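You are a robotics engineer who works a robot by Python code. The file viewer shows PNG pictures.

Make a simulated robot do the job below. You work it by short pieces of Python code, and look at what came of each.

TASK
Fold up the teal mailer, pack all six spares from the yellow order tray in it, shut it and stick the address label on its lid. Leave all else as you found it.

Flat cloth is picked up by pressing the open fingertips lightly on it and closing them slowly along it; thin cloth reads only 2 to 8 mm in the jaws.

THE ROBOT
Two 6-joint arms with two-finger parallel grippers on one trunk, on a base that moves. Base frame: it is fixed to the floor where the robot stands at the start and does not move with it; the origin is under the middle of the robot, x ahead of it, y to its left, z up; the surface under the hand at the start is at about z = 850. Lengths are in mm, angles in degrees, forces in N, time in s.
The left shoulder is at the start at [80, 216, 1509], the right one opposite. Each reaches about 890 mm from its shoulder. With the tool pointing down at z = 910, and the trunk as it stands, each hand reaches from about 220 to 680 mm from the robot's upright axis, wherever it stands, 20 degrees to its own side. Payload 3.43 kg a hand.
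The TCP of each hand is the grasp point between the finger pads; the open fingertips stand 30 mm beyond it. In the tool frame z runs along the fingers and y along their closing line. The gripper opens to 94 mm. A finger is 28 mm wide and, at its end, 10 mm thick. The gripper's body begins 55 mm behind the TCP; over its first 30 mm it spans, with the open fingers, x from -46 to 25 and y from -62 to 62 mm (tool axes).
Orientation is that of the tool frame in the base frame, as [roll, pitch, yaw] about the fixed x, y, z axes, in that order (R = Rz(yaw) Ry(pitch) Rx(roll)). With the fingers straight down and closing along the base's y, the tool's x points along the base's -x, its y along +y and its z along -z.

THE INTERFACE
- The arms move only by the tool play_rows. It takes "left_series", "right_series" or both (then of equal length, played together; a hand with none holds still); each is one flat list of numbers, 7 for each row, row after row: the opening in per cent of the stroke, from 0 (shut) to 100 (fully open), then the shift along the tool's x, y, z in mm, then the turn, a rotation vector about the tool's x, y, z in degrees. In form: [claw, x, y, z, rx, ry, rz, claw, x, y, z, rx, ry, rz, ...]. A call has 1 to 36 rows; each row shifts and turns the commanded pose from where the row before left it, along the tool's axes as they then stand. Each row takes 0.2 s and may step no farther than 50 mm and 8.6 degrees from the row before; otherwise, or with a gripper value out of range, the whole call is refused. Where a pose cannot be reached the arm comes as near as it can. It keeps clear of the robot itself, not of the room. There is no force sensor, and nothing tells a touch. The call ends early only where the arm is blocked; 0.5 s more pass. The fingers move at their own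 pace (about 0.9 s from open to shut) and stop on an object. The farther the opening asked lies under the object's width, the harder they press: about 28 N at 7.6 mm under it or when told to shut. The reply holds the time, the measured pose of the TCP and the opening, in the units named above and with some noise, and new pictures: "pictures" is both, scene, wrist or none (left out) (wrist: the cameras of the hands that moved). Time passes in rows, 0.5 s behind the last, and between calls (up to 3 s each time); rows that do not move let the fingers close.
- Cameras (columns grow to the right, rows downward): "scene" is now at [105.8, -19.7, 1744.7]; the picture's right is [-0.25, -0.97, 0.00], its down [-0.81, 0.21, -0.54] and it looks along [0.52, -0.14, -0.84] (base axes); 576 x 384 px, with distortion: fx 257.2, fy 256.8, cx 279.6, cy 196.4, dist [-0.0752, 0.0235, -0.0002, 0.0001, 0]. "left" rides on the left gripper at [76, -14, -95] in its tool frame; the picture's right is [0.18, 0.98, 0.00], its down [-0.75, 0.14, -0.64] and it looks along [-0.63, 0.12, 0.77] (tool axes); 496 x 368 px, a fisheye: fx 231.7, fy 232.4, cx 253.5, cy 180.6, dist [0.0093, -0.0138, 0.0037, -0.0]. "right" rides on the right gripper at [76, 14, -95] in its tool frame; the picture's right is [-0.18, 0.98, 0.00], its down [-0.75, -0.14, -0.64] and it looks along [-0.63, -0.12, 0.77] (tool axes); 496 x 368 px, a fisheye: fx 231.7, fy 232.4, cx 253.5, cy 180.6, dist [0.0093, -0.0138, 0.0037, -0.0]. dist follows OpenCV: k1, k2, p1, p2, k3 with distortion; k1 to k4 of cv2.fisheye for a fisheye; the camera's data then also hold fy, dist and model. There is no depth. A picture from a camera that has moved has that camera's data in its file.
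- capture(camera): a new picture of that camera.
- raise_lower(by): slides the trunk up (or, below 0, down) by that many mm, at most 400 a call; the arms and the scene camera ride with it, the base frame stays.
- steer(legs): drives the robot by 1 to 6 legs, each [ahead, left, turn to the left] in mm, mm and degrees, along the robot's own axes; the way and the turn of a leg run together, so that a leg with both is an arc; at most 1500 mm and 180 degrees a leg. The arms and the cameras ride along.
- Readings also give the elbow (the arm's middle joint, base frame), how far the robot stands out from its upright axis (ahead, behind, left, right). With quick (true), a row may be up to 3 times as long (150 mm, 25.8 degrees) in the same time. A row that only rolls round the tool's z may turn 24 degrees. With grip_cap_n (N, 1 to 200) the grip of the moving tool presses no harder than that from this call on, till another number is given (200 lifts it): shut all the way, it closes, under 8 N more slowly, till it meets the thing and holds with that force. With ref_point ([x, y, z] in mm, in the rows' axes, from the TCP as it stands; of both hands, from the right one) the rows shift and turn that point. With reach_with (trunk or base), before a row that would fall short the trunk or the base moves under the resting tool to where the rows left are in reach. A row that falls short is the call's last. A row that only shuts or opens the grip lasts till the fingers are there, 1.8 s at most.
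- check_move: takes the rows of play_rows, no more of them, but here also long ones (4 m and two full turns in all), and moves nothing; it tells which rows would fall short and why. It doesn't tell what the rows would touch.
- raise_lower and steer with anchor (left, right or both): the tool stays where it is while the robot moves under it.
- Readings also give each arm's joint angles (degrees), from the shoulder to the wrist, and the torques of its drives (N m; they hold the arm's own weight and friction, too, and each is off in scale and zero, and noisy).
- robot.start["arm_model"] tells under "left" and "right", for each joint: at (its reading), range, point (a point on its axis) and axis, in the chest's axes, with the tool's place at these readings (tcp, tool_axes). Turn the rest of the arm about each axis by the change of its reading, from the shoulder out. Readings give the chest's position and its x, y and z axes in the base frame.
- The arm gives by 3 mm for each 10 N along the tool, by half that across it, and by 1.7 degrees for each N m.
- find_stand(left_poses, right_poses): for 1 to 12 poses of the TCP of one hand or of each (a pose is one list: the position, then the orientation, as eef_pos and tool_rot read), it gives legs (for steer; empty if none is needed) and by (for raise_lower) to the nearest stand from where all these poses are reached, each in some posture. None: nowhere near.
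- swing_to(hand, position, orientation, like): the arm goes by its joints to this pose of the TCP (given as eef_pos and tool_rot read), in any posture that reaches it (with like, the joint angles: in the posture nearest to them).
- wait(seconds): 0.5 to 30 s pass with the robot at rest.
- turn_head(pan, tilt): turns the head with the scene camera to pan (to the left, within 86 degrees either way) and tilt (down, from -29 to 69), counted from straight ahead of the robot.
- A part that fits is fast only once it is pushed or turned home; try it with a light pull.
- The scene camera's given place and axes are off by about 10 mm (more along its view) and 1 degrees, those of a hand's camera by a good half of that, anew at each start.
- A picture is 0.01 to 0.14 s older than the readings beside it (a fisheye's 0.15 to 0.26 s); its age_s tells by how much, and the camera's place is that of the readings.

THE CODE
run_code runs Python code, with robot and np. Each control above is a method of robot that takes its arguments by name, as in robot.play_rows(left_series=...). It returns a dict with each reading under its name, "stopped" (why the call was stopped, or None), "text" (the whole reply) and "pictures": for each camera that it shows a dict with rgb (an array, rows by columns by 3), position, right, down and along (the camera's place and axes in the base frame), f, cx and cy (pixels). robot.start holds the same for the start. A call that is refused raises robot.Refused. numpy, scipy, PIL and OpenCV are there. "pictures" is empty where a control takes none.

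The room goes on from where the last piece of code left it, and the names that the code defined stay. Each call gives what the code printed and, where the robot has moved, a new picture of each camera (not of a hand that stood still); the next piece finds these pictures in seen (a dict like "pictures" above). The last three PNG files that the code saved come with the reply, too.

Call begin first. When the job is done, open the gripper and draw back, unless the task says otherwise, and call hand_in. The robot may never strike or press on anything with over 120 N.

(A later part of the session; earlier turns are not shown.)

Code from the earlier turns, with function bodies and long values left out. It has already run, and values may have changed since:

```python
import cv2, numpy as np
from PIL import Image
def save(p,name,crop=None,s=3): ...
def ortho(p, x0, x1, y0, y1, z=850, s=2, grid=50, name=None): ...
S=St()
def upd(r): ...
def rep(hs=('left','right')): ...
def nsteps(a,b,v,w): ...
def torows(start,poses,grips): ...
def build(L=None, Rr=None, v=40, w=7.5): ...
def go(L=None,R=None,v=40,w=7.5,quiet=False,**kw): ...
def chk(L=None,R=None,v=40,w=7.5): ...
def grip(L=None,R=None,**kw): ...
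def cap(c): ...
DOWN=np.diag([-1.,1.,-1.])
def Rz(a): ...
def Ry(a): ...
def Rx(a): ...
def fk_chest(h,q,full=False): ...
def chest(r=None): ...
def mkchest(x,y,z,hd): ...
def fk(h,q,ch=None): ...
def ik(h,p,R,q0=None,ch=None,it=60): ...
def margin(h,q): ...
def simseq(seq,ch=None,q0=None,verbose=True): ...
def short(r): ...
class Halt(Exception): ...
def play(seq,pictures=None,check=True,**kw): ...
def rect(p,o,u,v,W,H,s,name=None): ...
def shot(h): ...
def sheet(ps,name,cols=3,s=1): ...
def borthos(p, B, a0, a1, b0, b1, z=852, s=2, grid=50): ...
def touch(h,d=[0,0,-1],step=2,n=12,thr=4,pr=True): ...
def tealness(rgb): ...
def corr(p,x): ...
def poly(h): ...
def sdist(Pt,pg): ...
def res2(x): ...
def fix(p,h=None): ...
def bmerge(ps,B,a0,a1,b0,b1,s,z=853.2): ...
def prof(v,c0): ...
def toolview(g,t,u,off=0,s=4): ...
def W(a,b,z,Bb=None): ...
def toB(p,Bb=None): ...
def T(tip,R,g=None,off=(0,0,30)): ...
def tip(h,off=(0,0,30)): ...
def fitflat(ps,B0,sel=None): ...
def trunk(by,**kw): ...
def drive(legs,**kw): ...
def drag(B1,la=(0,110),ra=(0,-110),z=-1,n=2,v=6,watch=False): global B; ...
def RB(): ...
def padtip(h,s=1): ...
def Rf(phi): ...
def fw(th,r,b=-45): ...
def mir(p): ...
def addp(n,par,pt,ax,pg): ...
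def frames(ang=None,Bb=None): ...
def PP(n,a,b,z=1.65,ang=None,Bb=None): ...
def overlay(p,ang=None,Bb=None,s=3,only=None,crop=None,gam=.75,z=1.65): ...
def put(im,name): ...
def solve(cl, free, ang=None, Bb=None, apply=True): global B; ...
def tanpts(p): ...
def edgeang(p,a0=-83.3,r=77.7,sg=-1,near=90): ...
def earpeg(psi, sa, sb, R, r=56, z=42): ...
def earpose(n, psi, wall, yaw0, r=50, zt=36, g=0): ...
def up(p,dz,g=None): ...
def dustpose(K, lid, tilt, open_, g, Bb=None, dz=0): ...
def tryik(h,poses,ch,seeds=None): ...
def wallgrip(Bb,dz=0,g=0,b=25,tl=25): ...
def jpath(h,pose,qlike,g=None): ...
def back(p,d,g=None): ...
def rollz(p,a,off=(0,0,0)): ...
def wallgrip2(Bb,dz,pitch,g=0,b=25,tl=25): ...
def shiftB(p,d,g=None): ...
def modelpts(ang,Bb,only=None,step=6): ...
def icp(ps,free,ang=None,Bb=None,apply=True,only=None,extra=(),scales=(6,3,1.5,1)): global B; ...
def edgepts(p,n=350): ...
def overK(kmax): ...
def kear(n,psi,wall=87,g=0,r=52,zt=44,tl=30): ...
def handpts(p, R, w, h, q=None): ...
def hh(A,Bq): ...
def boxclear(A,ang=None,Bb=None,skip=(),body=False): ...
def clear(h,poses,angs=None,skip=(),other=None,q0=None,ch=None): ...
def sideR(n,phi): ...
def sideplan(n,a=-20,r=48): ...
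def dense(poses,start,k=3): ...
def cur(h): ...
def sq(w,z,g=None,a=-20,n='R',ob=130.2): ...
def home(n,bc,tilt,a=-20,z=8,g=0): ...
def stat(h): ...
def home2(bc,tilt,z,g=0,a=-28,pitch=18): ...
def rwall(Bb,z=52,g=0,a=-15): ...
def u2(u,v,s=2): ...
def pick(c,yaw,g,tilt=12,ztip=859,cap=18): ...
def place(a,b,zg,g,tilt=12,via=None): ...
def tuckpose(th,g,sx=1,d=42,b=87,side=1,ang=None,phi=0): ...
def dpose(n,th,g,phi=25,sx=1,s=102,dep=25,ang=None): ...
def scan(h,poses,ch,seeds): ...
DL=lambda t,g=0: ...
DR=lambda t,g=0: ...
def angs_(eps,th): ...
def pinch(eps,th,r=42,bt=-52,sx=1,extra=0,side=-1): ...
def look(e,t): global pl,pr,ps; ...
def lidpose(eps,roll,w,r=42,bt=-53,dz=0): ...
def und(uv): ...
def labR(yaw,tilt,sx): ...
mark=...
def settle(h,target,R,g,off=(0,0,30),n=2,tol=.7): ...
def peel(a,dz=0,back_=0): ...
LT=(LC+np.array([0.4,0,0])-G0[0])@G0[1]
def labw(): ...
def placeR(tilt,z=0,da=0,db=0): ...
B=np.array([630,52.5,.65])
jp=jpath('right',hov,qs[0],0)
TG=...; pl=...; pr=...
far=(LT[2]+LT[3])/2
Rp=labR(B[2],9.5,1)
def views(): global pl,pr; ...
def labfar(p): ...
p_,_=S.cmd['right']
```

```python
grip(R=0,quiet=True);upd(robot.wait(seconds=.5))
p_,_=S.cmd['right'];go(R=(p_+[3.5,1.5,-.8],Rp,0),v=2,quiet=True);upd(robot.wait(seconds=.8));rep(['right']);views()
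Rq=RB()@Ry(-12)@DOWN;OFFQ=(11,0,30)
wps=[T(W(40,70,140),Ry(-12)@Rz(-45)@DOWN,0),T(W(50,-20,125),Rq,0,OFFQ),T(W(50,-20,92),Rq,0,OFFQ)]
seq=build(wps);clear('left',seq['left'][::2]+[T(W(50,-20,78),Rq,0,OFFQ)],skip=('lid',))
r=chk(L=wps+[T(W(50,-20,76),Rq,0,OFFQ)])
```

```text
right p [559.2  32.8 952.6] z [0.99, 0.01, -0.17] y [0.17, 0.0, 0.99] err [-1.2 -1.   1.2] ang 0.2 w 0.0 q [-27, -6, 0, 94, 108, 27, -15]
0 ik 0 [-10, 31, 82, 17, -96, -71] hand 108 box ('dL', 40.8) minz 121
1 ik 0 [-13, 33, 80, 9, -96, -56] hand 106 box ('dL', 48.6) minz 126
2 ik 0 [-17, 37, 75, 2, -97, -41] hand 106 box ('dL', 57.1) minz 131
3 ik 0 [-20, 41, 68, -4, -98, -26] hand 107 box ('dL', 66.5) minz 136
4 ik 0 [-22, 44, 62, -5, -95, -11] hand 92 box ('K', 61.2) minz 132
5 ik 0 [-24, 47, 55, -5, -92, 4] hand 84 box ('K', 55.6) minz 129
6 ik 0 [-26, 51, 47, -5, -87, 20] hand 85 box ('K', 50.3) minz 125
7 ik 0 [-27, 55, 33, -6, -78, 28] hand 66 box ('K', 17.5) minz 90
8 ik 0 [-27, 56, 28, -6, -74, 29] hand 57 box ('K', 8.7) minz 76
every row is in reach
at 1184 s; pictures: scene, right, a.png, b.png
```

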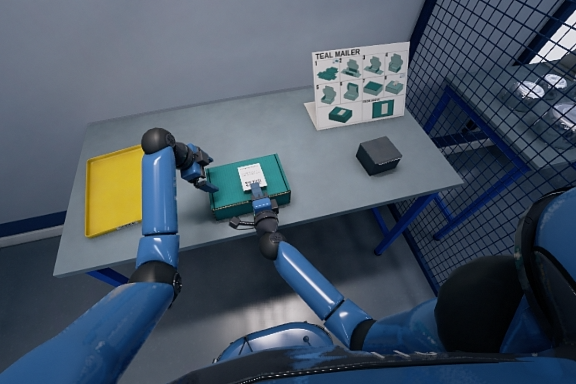

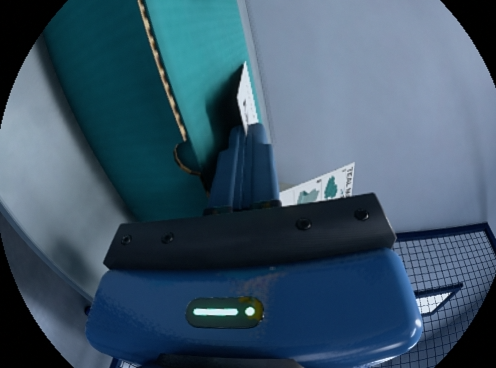

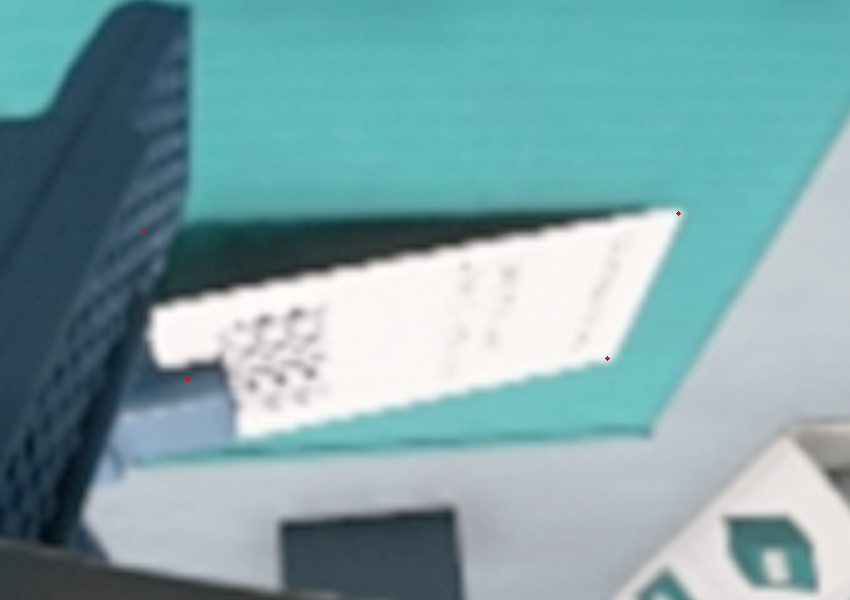

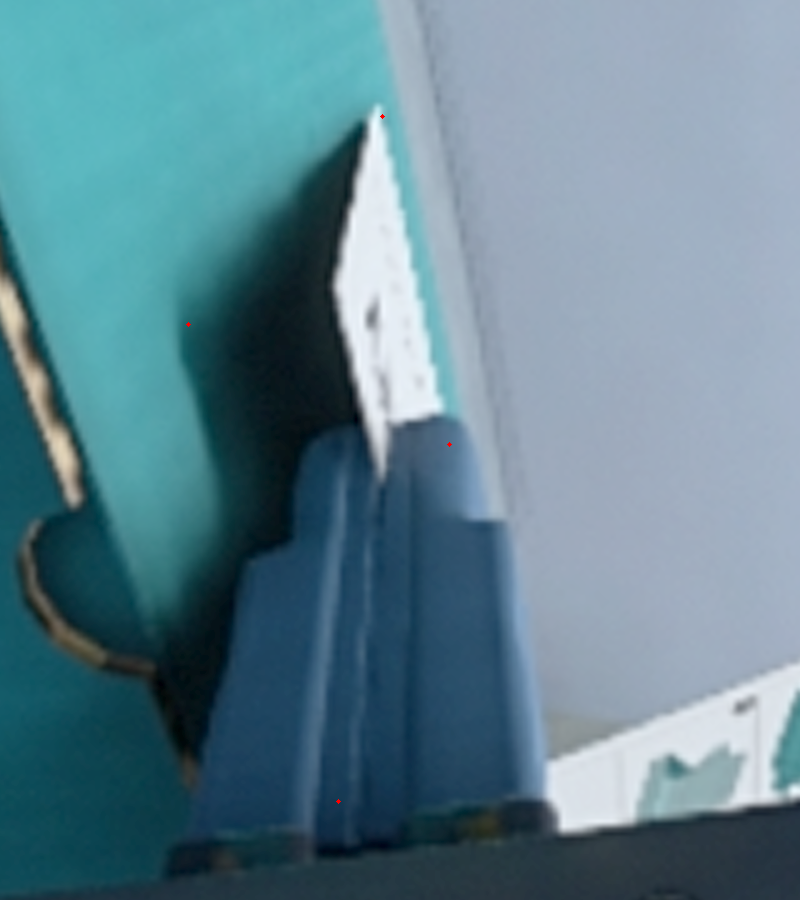

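```python
Rq=RB()@Ry(-16)@DOWN
wps=[T(W(40,70,140),Ry(-14)@Rz(-45)@DOWN,0),T(W(49,-20,135),Rq,0,OFFQ)]
clear('left',[wps[-1],T(W(49,-20,76),Rq,0,OFFQ)],skip=('lid',))
go(L=wps,v=25);upd(robot.wait(seconds=.6))
pl=shot('left');put(mark(pl,TG,2),'a.png')
go(L=T(W(49,-20,92),Rq,0,OFFQ),v=12);upd(robot.wait(seconds=.6));print(toB(tip('left',OFFQ)))
pl=shot('left');put(mark(pl,TG,2),'b.png');pr=shot('right');put(mark(pr,TG,5,(170,20,330,200)),'c.png')
```

```text
0 ik 0 [-27, 50, 51, -8, -87, 28] hand 84 box ('K', 59.0) minz 133
1 ik 0 [-27, 50, 39, -8, -76, 29] hand 47 box ('K', 9.9) minz 74
left p [ 680.1   32.5 1015. ] z [0.28, 0.01, -0.96] y [-0.01, 1.0, 0.0] err [-1.4 -0.6 -1.9] ang 0.2 w 0.0 q [-28, 50, 0, 50, -8, -86, 28]
left p [683.8  32.5 973.2] z [0.28, 0.01, -0.96] y [-0.01, 1.0, 0.0] err [ 2.3 -0.6 -0.7] ang 0.2 w 0.0 q [-28, 51, 0, 42, -8, -78, 29]
[ 51.2 -20.6  91.6]
at 1191 s; pictures: scene, left, a.png, b.png, c.png
```

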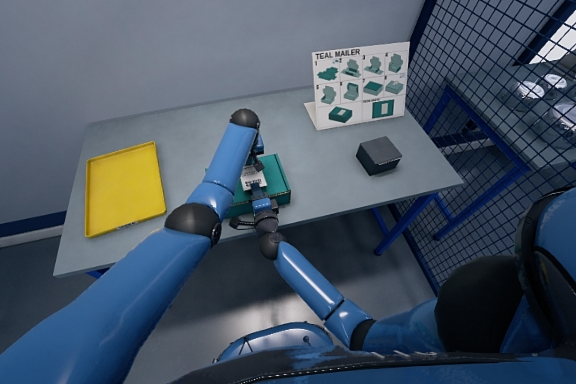

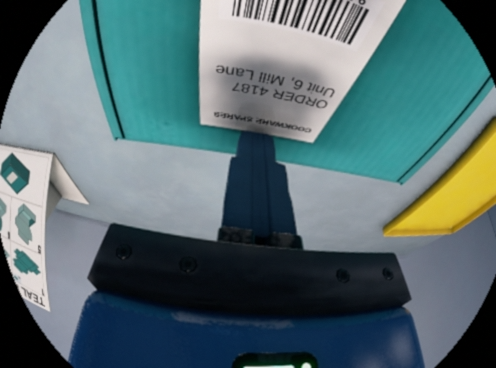

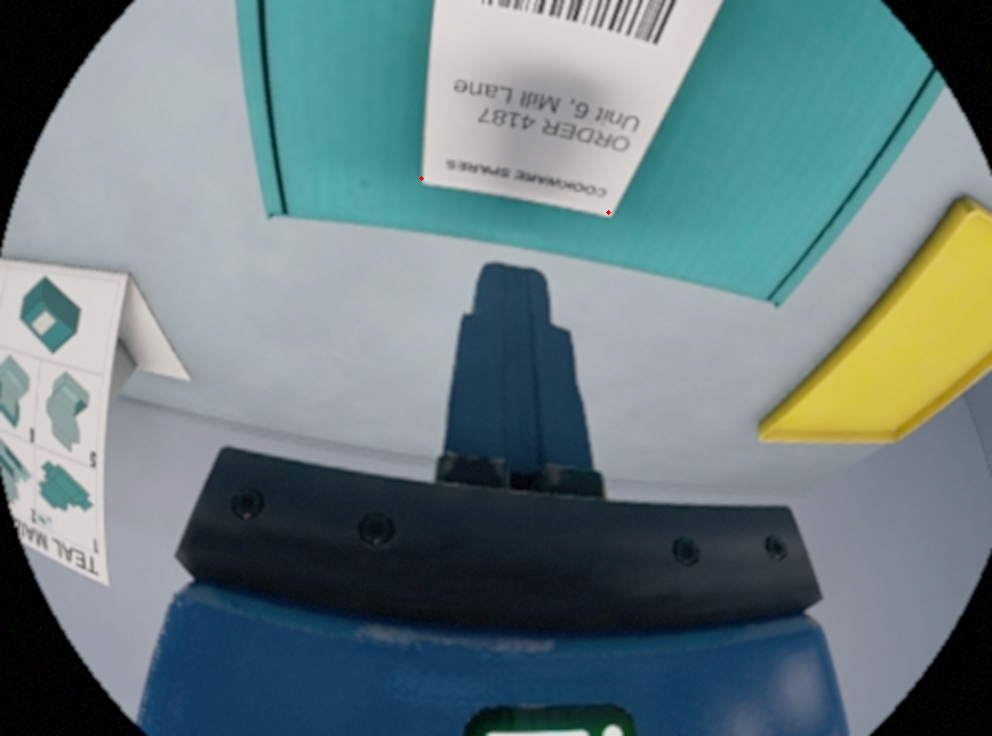

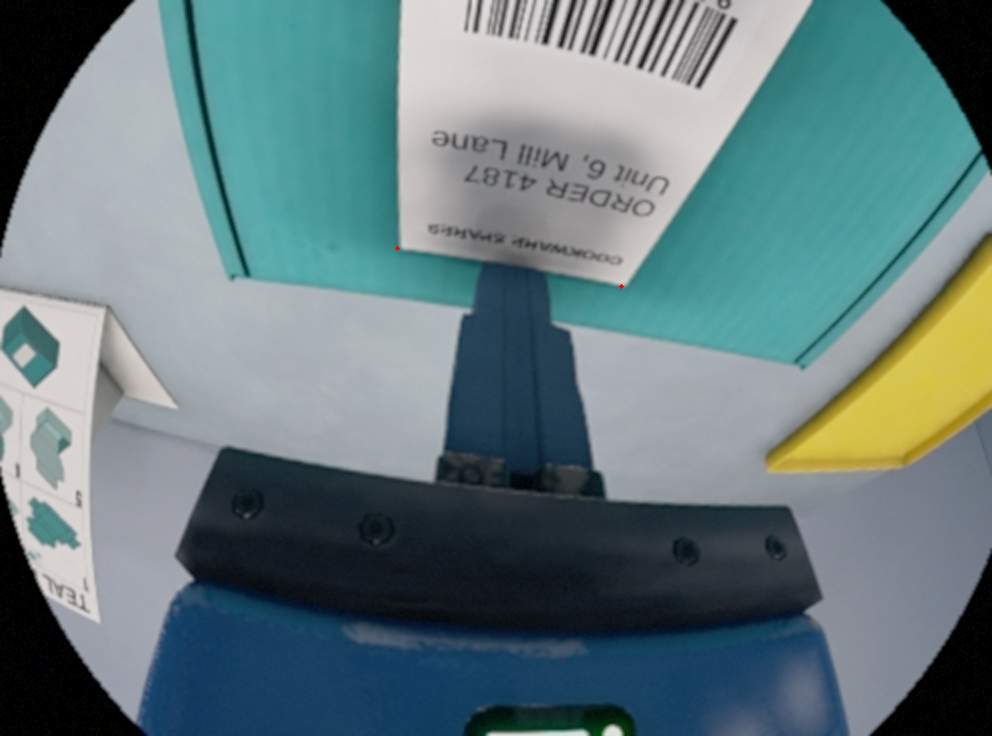

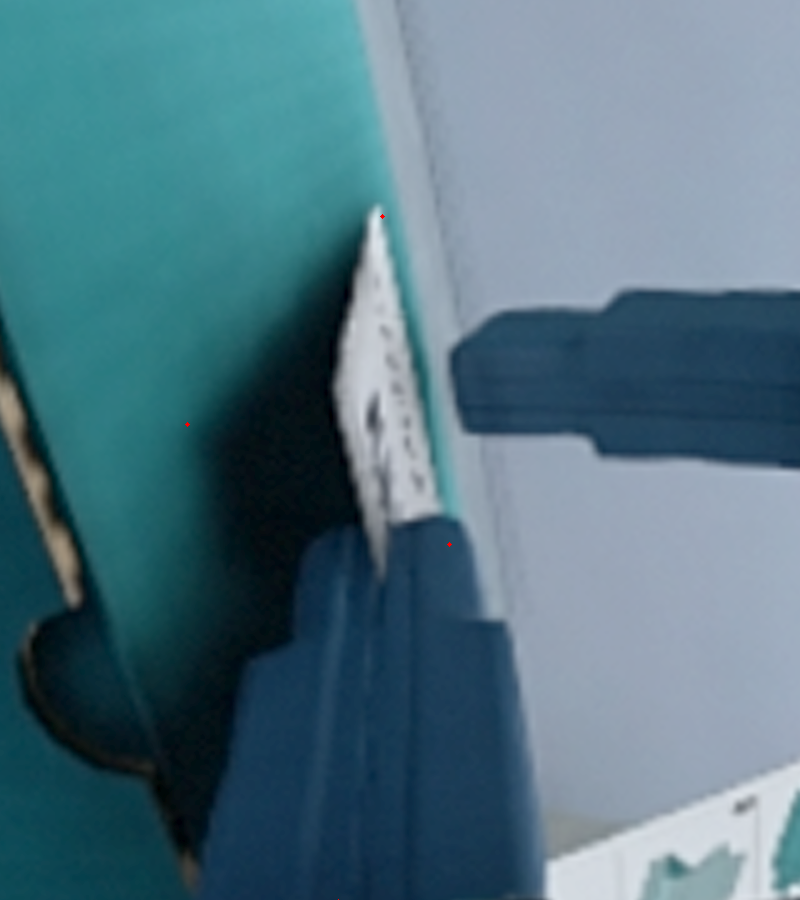

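```python
grip(R=7,quiet=True);robot.wait(seconds=.5)
go(L=T(W(47.5,-20,85),Rq,0,OFFQ),v=4,quiet=True);upd(robot.wait(seconds=.6));print(toB(tip('left',OFFQ)),S.last['left_joint torques'])
go(L=T(W(47.5,-20,79.5),Rq,0,OFFQ),v=2,quiet=True);upd(robot.wait(seconds=.6));print(toB(tip('left',OFFQ)),S.last['left_joint torques'])
pl=shot('left');put(mark(pl,TG,2),'a.png')
p_,_=S.cmd['right'];go(R=(p_-Rp[:,2]*7,Rp,7),v=4,quiet=True);upd(robot.wait(seconds=.6));rep(['right'])
pl=shot('left');put(mark(pl,TG,2),'b.png');pr=shot('right');put(mark(pr,TG,5,(170,20,330,200)),'c.png')
```

```text
[ 48.6 -21.   83.4] [-1.47, 20.95, 0.13, 6.53, -0.19, 0.24, -0.07]
[ 49.  -20.7  81.7] [-1.78, 16.45, 0.13, 4.4, 0.32, -0.25, 0.08]
right p [553.2  30.8 952.6] z [0.99, 0.01, -0.17] y [0.17, 0.0, 0.99] err [-0.2 -3.   0. ] ang 0.2 w 6.3 q [-27, -7, 0, 95, 108, 27, -15]
at 1198 s; pictures: scene, right, left, a.png, b.png, c.png
```

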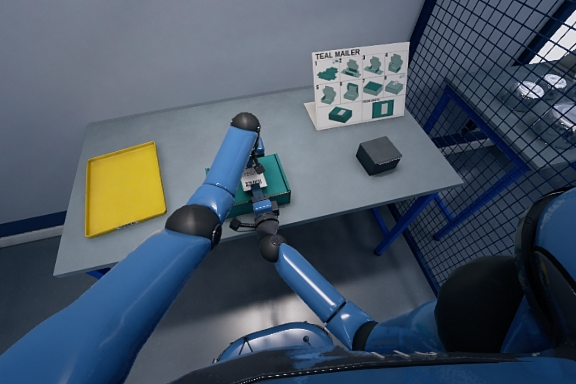

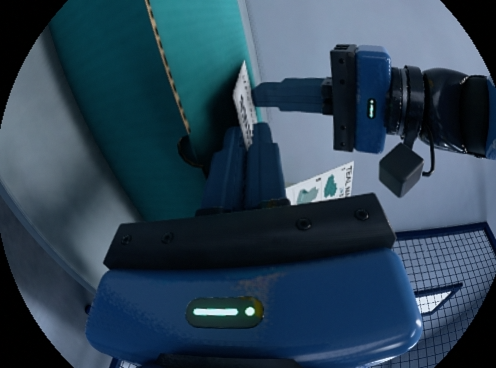

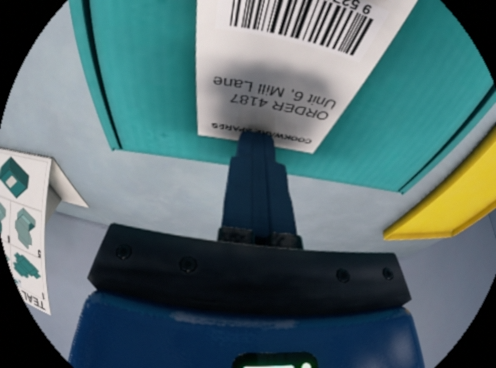

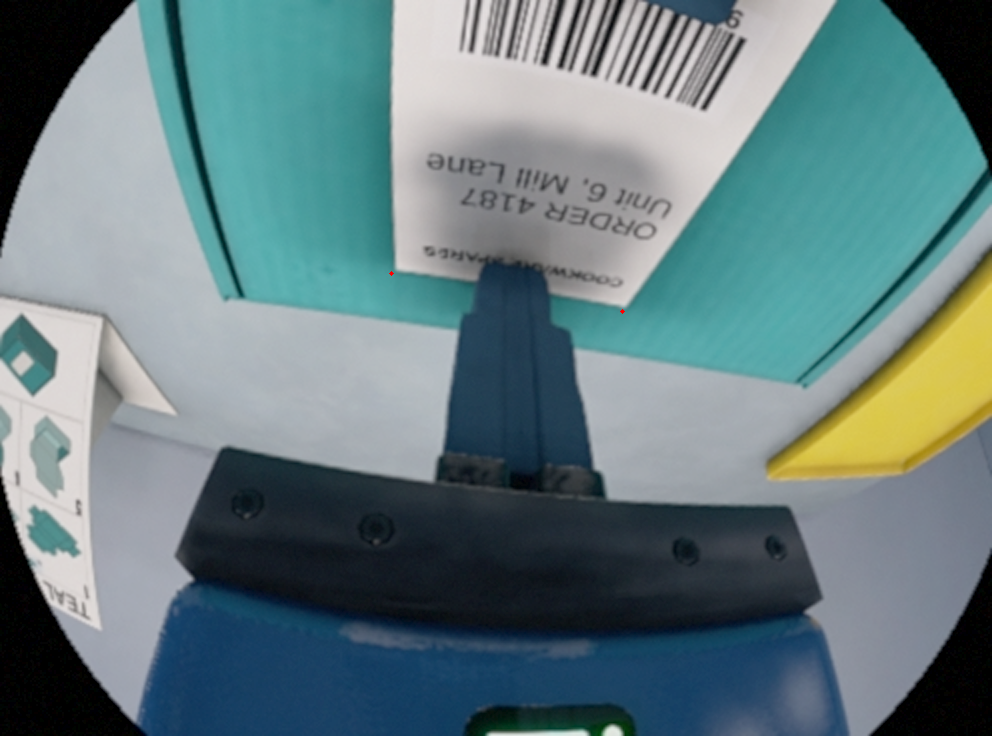

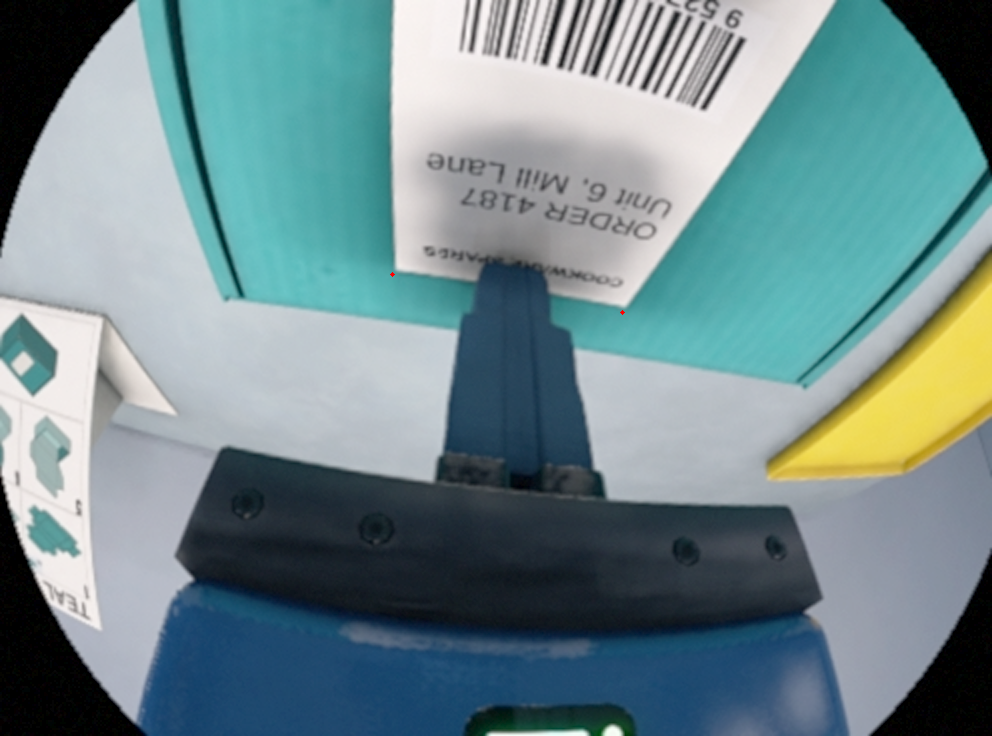

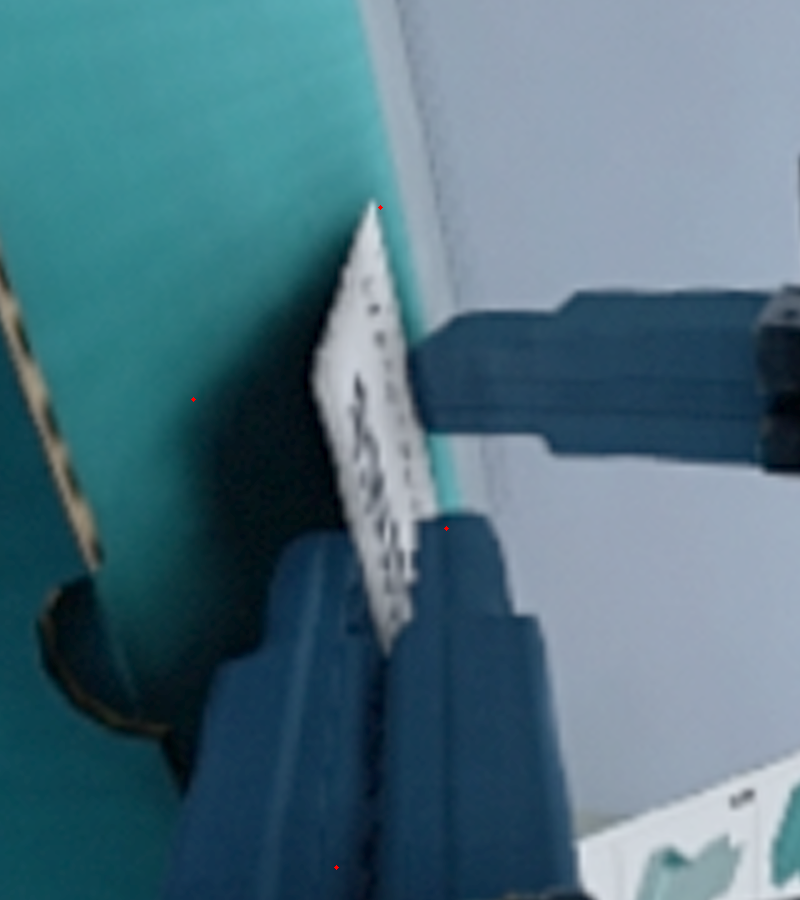

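```python
p_,_=S.cmd['right'];go(R=(p_-Rp[:,2]*18,Rp,7),v=4,quiet=True);upd(robot.wait(seconds=.6))
pr=shot('right');put(mark(pr,TG,5,(150,20,330,200)),'c.png')
p_,_=S.cmd['right'];wp=[(p_+[-15,-5,25],Rp,7),(p_+[-25,-20,45],Rp,7)]
r=chk(R=wp)
if 'every row' in r['text']: go(R=wp,v=15);upd(robot.wait(seconds=.6))
print(toB(tip('left',OFFQ)),S.last['left_joint torques'])
pl=shot('left');put(mark(pl,TG,2),'a.png');pr=shot('right');put(mark(pr,TG,4,(100,0,330,220)),'b.png')
```

```text
every row is in reach
right p [ 509.2   13.7 1001.5] z [0.99, 0.01, -0.17] y [0.17, 0.0, 0.99] err [-1.5  0.1  0.9] ang 0.2 w 6.2 q [-28, -15, 0, 111, 120, 31, -30]
[ 47.3 -21.6  79.2] [-1.81, 18.11, 0.03, 5.32, -0.05, 0.2, -0.05]
at 1204 s; pictures: scene, right, c.png, a.png, b.png
```

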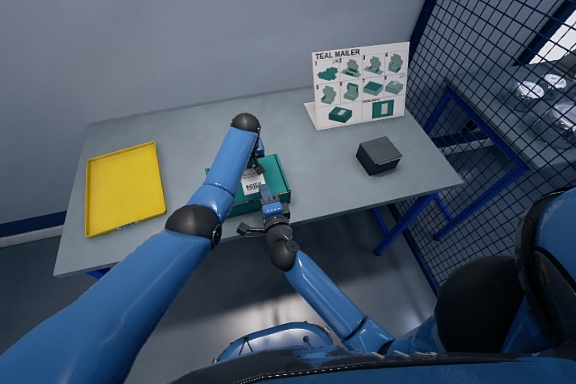

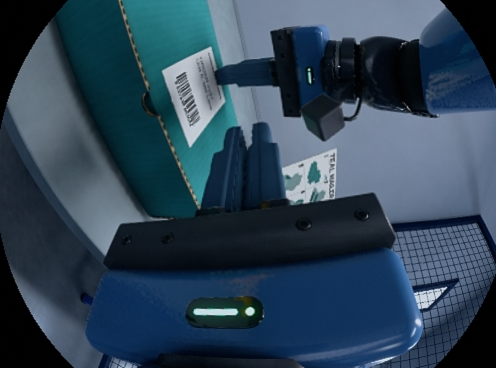

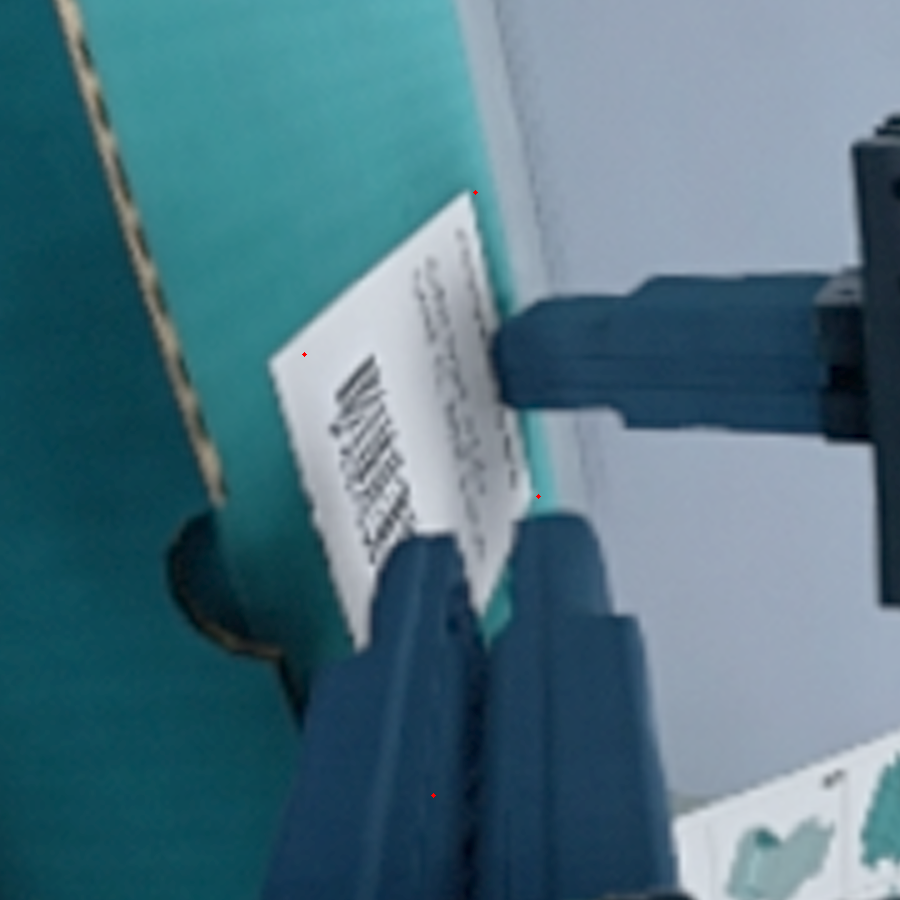

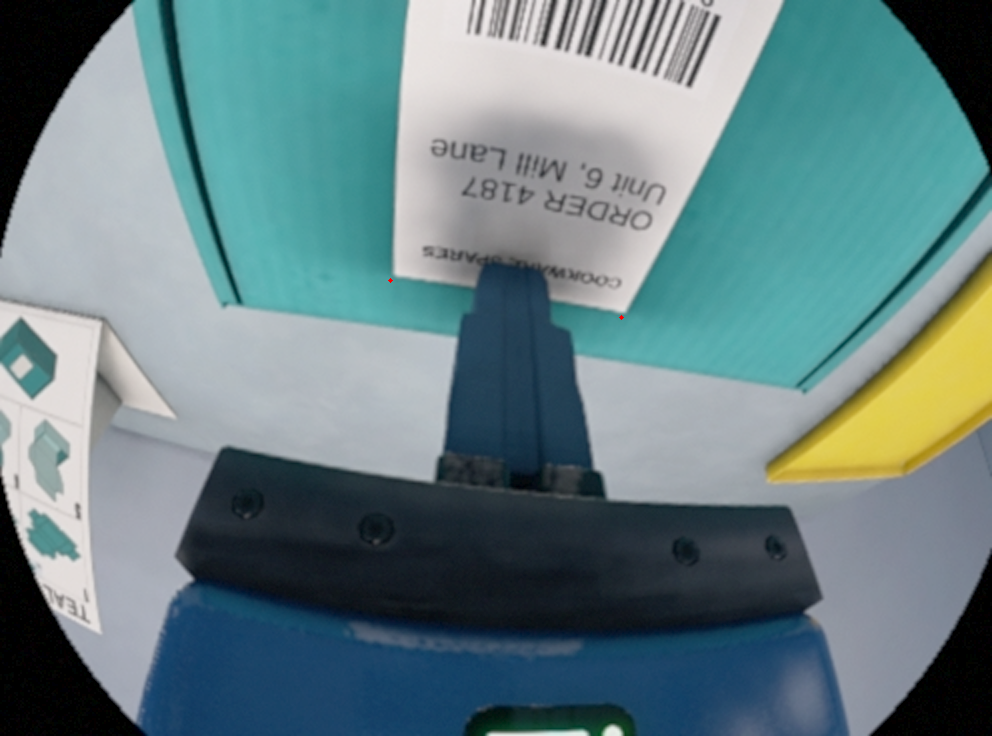

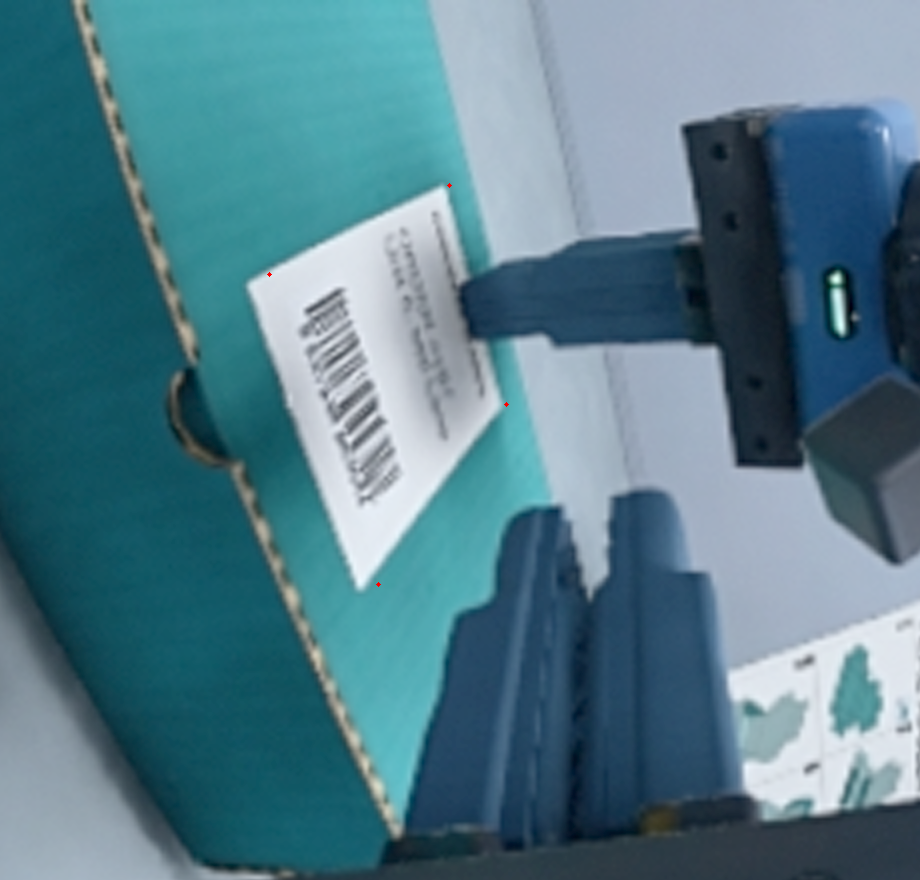

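```python
backp=[(p_-np.array([45,0,0]),R_,7) for p_,R_,g_ in [jp[9],jp[8]]]+[(p_-np.array([20,0,0]),R_,7) for p_,R_,g_ in [jp[7]]]+[(p_,R_,7) for p_,R_,g_ in jp[6::-1]]
clear('right',backp,skip=())
r=chk(R=backp)
```

```text
0 ik 0 [-19, -13, 115, 116, 23, -26] hand 24 box ('F', 109.8) minz 136
1 ik 0 [-13, -14, 115, 110, 16, -20] hand 55 box ('F', 114.8) minz 137
2 ik 0 [-7, -10, 112, 109, 9, -18] hand 60 box ('F', 110.9) minz 134
3 ik 0 [-1, -8, 110, 110, 2, -19] hand 67 box ('F', 112.9) minz 133
4 ik 0 [4, -8, 110, 99, -5, -8] hand 88 box ('F', 121.1) minz 133
5 ik 0 [9, -8, 110, 93, -11, -2] hand 111 box ('sR', 129.9) minz 134
6 ik 0 [14, -9, 111, 89, -17, 3] hand 130 box ('sR', 139.6) minz 134
7 ik 0 [19, -9, 111, 84, -24, 8] hand 151 box ('sR', 150.9) minz 134
8 ik 0 [24, -10, 111, 79, -30, 13] hand 173 box ('sR', 164.5) minz 134
9 ik 0 [29, -10, 112, 74, -37, 18] hand 196 box ('sR', 181.1) minz 134
every row is in reach
at 1204 s; pictures: scene
```

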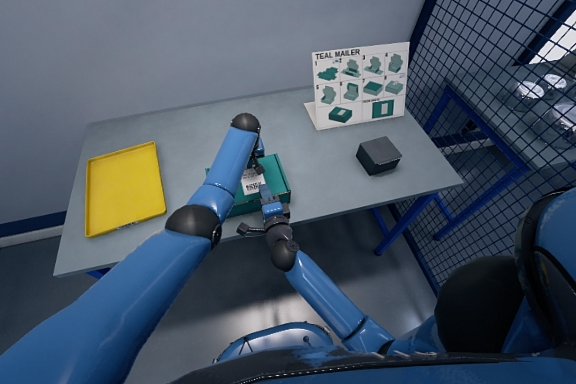

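```python
qt=np.array([29,-16,0,110,74,-37,18.]);pt,Rt_,_=fk('right',qt)
jb=jpath('right',(pt,Rt_,7),qt,7);clear('right',jb)
r=chk(R=jb)
```

```text
q1 [ 29. -16.   0. 110.  74. -37.  18.] tip range [ 528.6 -209.6  996.8] [ 567.7  -10.2 1050.6]
0 ik 0 [-23, -15, 111, 116, 25, -26] hand 8 box ('F', 68.5) minz 121
1 ik 0 [-17, -15, 111, 112, 19, -21] hand 19 box ('F', 80.7) minz 129
2 ik 0 [-12, -15, 111, 108, 13, -17] hand 39 box ('F', 87.2) minz 129
3 ik 0 [-7, -15, 111, 105, 6, -14] hand 59 box ('F', 87.5) minz 128
4 ik 0 [-2, -15, 111, 105, 0, -14] hand 79 box ('F', 88.9) minz 127
5 ik 0 [3, -15, 110, 95, -6, -4] hand 98 box ('F', 93.3) minz 126
6 ik 0 [8, -16, 110, 90, -12, 1] hand 117 box ('sR', 101.1) minz 125
7 ik 0 [13, -16, 110, 86, -18, 5] hand 136 box ('sR', 112.4) minz 124
8 ik 0 [19, -16, 110, 82, -25, 9] hand 156 box ('sR', 119.0) minz 123
9 ik 0 [24, -16, 110, 78, -31, 14] hand 177 box ('sR', 124.2) minz 117
10 ik 0 [29, -16, 110, 74, -37, 18] hand 200 box ('sR', 133.3) minz 106
every row is in reach
at 1204 s; pictures: scene
```

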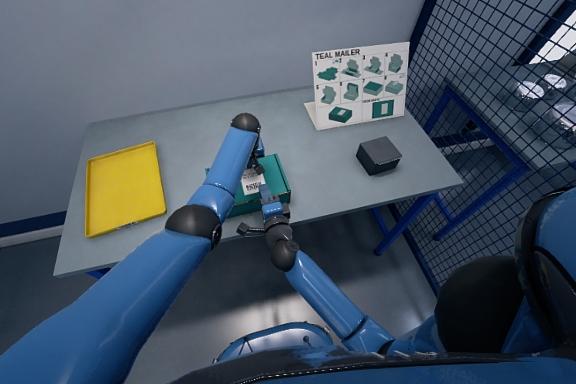

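```python
p_,_=S.cmd['right'];R2=labR(B[2],5,1)
wp=[(p_+[0,-15,-14],Rp,7),(p_+[0,-50,-12],R2,7)]
clear('right',wp);r=chk(R=wp)
if 'every row' in r['text']:
    go(R=wp,v=15);upd(robot.wait(seconds=.5))
    jb=jpath('right',(pt,Rt_,7),qt,7);clear('right',jb[:4])
    r=chk(R=jb)
    if 'every row' in r['text']: go(R=jb)
```

```text
0 ik 0 [-25, -15, 109, 119, 27, -28] hand 32 box ('F', 38.9) minz 98
1 ik 0 [-18, -18, 108, 109, 18, -19] hand 44 box ('F', 42.8) minz 94
every row is in reach
right p [510.6 -40.3 989.2] z [1.0, 0.02, -0.09] y [0.09, -0.0, 1.0] err [-0.1 -3.9  0.6] ang 0.3 w 6.2 q [-17, -18, 0, 109, 111, 16, -20]
q1 [ 29. -16.   0. 110.  74. -37.  18.] tip range [ 528.6 -209.6  996.8] [ 555.8  -57.9 1025.8]
0 ik 0 [-11, -17, 109, 107, 10, -16] hand 50 box ('F', 57.7) minz 105
1 ik 0 [-6, -17, 109, 104, 4, -13] hand 66 box ('F', 69.2) minz 109
2 ik 0 [0, -17, 109, 96, -3, -5] hand 85 box ('F', 77.6) minz 111
3 ik 0 [6, -17, 109, 92, -10, 0] hand 106 box ('sR', 87.4) minz 113
every row is in reach
right p [ 497.5 -211.9 1000.9] z [0.99, 0.11, -0.11] y [0.11, -0.04, 0.99] err [-1.5  1.   0.9] ang 0.2 w 6.2 q [29, -16, 0, 110, 74, -38, 18]
at 1208 s; pictures: scene, right
```

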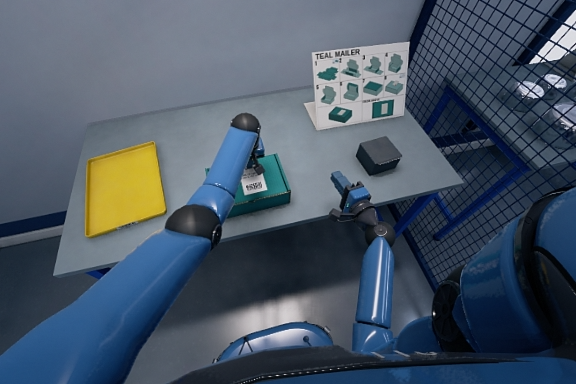

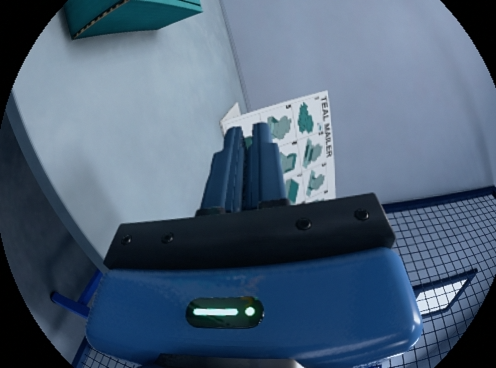

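```python
Rq2=RB()@Ry(-10)@DOWN
def zlid(a): return 81.3-(83.3-a)*np.tan(np.radians(1.7))
def dab(a,b,d=5.5,hold=1.2,R=Rq2):
    z=zlid(a)
    go(L=T(W(a,b,z+12),R,0,OFFQ),v=20,quiet=True)
    go(L=T(W(a,b,z+4),R,0,OFFQ),v=5,quiet=True);t0=np.array(S.last['left_joint torques'])
    go(L=T(W(a,b,z-d),R,0,OFFQ),v=2.5,quiet=True);upd(robot.wait(seconds=hold));t1=np.array(S.last['left_joint torques'])
    m=toB(tip('left',OFFQ));print('dab',a,b,'at',m,'over %.1f'%(m[2]-(z-d)),'dTau',np.round(t1-t0,1)[[1,3]])
    p=shot('left')
    go(L=T(W(a,b,z+12),R,0,OFFQ),v=8,quiet=True);return p
go(L=T(W(47.5,-20,94),Rq,0,OFFQ),v=6,quiet=True)
p=dab(-4,-20);put(mark(p,TG,2),'a.png')
ps=shot('scene');save(ps,'b.png',crop=(190,130,310,230),s=8)
```

```text
dab -4 -20 at [ -3.9 -21.6  78.9] over 5.6 dTau [-4.9 -3.5]
at 1215 s; pictures: scene, left, a.png, b.png
```

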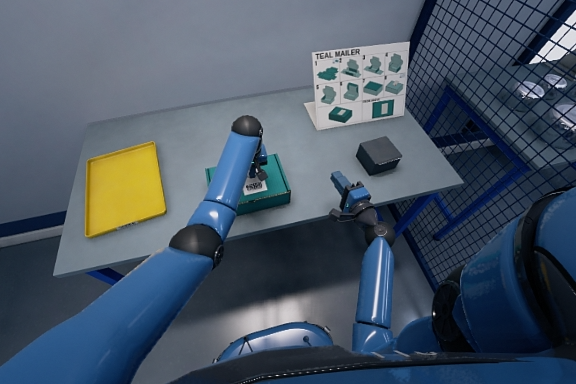

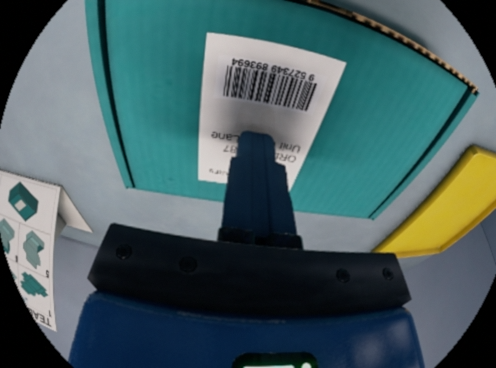

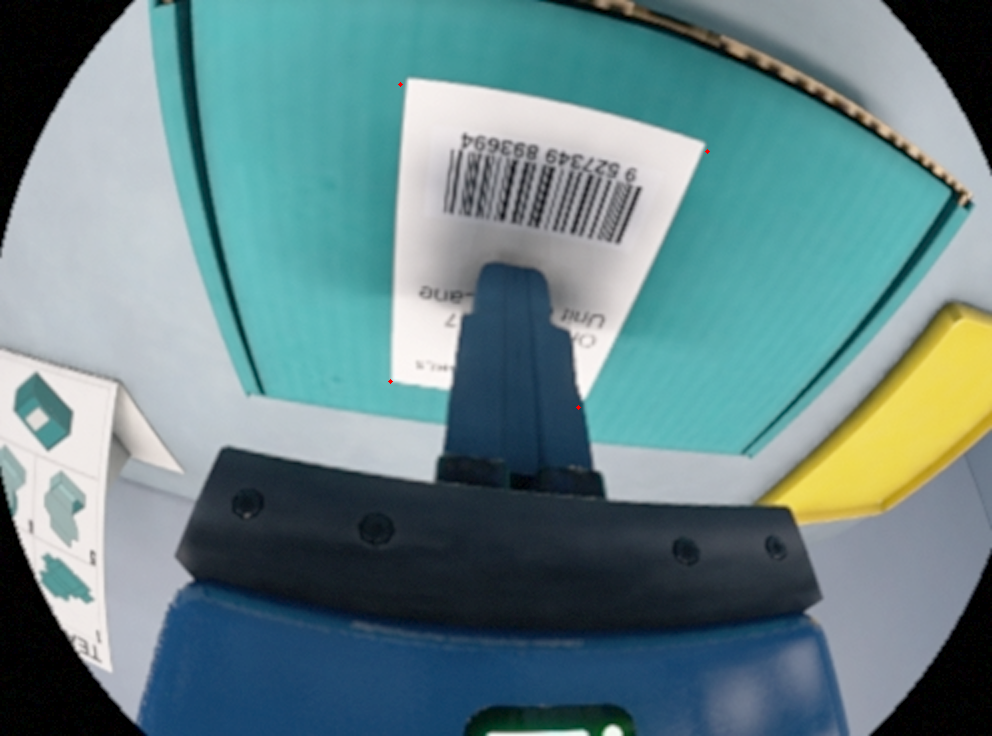

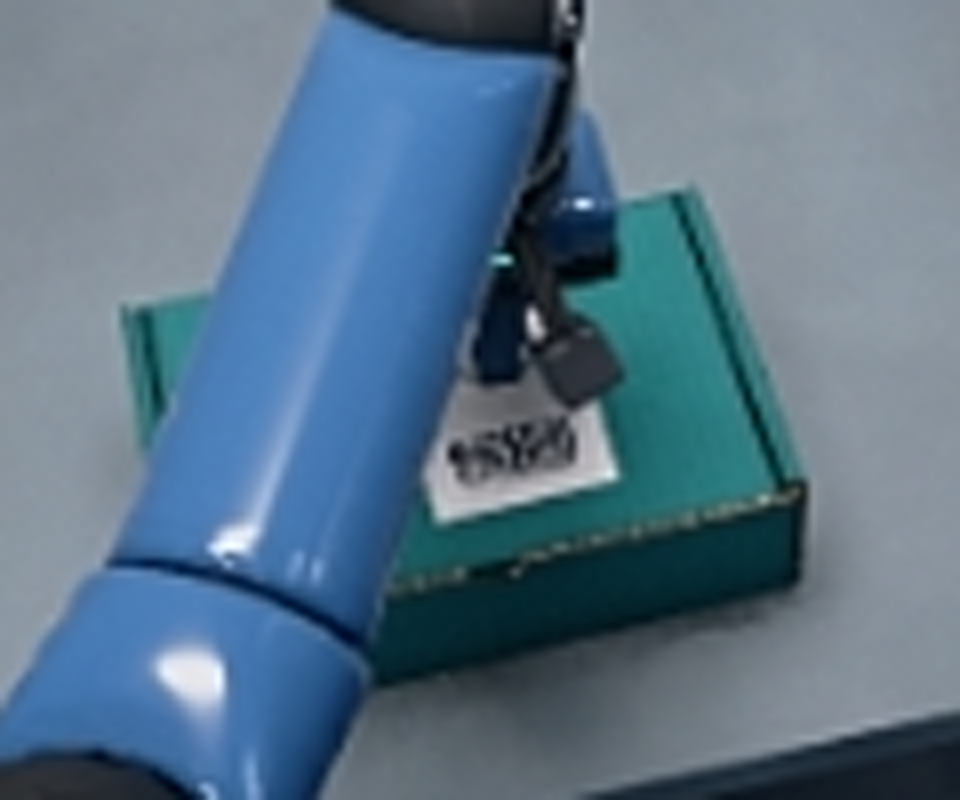

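```python
for a,b in [(-42,-20),(-42,3),(-42,-43),(0,-43),(40,-43),(40,-20),(40,3),(0,3)]:
    p=dab(a,b,d=6.5,hold=1.0)
p=dab(-2,-20,d=8.5,hold=2.5)
go(L=T(W(-25,0,150),Rq2,0,OFFQ),v=25);robot.wait(seconds=.6)
pl=shot('left');put(mark(pl,TG,2),'a.png');ortho(fix(pl),520,740,-100,200,z=928.8,s=3.3,grid=20,name='b.png');
```

```text
dab -42 -20 at [-40.7 -22.3  76.9] over 5.8 dTau [-7.4 -5.7]
dab -42 3 at [-42.6   2.2  77.9] over 6.8 dTau [-7.1 -4.3]
dab -42 -43 at [-42.1 -44.8  76.4] over 5.4 dTau [-7.2 -3.4]
dab 0 -43 at [ -0.4 -44.7  77.2] over 4.9 dTau [-7.9 -4.5]
left IK FAIL row 3 of 5 p [676.1  10.  957.1] e 3 q [-28.7  65.    0.   10.3  -5.3 -66.6  31.2]
Traceback (most recent call last):
  File "code187", line 2, in <module>
    p=dab(a,b,d=6.5,hold=1.0)
  File "code186", line 7, in dab
    go(L=T(W(a,b,z-d),R,0,OFFQ),v=2.5,quiet=True);upd(robot.wait(seconds=hold));t1=np.array(S.last['left_joint torques'])
    ~~^^^^^^^^^^^^^^^^^^^^^^^^^^^^^^^^^^^^^^^^^^^
Halt: ik
at 1239 s; pictures: scene, left
```

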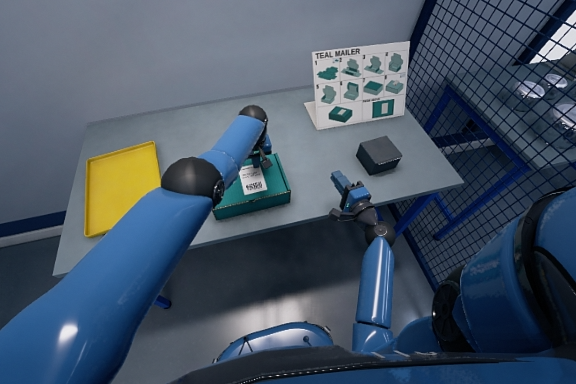

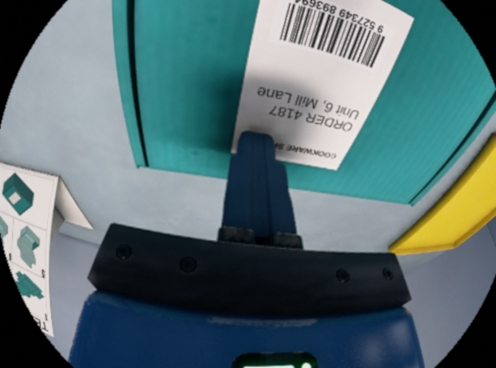

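```python
Rq3=RB()@Ry(-20)@DOWN
go(L=T(W(40,-43,96),Rq3,0,OFFQ),v=10,quiet=True)
for a,b in [(40,-43),(40,-20),(40,3),(0,3)]:
    p=dab(a,b,d=6.5,hold=1.0,R=Rq3)
p=dab(-2,-20,d=8.5,hold=2.5)
go(L=T(W(-25,0,150),Rq2,0,OFFQ),v=25);robot.wait(seconds=.6)
pl=shot('left');put(mark(pl,TG,2),'a.png');ortho(fix(pl),520,740,-100,200,z=928.8,s=3.3,grid=20,name='b.png');
```

```text
left IK FAIL row 0 of 2 p [673.3  10.  971.7] e 877 q [ -24.1   93.     0.     2.  -163.5 -115.   172. ]
Traceback (most recent call last):
  File "code188", line 2, in <module>
    go(L=T(W(40,-43,96),Rq3,0,OFFQ),v=10,quiet=True)
    ~~^^^^^^^^^^^^^^^^^^^^^^^^^^^^^^^^^^^^^^^^^^^^^^
Halt: ik
at 1239 s; pictures: none, as the robot has not moved
```

```python
upd(robot.wait(seconds=.5));rep(['left']);print(toB(tip('left',OFFQ)))
wp=T(W(36,-41,98),Rq3,0,OFFQ)
r=chk(L=wp,v=10,w=4)
print(ik('left',wp[0],wp[1],[-28,45,0,45,-8,-75,30]))
if 'every row' in r['text']: go(L=wp,v=10,w=4,check=False)
```

```text
left p [674.4   8.9 963.9] z [0.17, 0.01, -0.98] y [-0.01, 1.0, 0.01] err [-1.7 -1.1 -1.6] ang 0.4 w 0.0 q [-29, 65, 0, 12, -6, -68, 31]
[ 38.3 -43.9  82.4]
every row is in reach
(array([-30.6,  45.8,   0. ,  51.3, -10.4, -80. ,  31.6]), np.float64(0.08477093419856133))
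left p [664.6   9.2 978.6] z [0.34, 0.01, -0.94] y [-0.01, 1.0, 0.0] err [-1.9 -2.7 -1.4] ang 0.2 w 0.0 q [-31, 46, 0, 50, -11, -79, 32]
at 1241 s; pictures: scene, left
```

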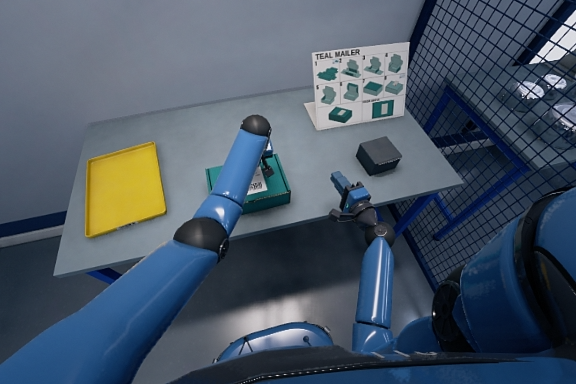

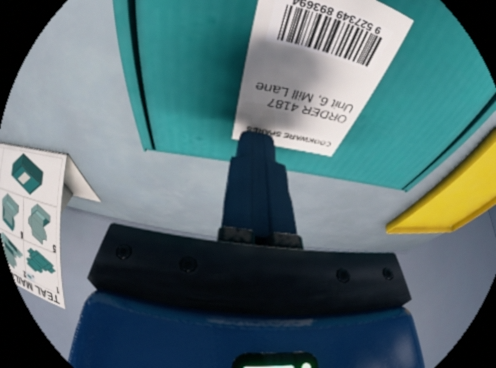

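```python
for a,b in [(40,-43),(40,-20),(40,3),(0,3)]:
    p=dab(a,b,d=6.5,hold=1.0,R=Rq3)
p=dab(-2,-20,d=8.5,hold=2.5)
go(L=T(W(-25,0,150),Rq2,0,OFFQ),v=25);robot.wait(seconds=.6)
pl=shot('left');put(mark(pl,TG,2),'a.png');ortho(fix(pl),520,740,-100,200,z=928.8,s=3.3,grid=20,name='b.png');
```

```text
dab 40 -43 at [ 39.  -43.8  79.1] over 5.6 dTau [-7.7 -5.1]
dab 40 -20 at [ 40.5 -21.4  79.7] over 6.2 dTau [-6.6 -3.6]
dab 40 3 at [40.2  4.  80.1] over 6.6 dTau [-6.5 -4.8]
dab 0 3 at [-0.7  1.7 76.7] over 4.4 dTau [-7.9 -5.8]
dab -2 -20 at [ -2.6 -21.7  77.5] over 7.2 dTau [-9.7 -6.7]
left p [ 610.3   50.1 1028.3] z [0.18, 0.0, -0.98] y [-0.01, 1.0, 0.0] err [-0.3 -2.2 -3.2] ang 0.3 w 0.0 q [-28, 39, 0, 73, -5, -104, 28]
at 1271 s; pictures: scene, left, a.png, b.png
```

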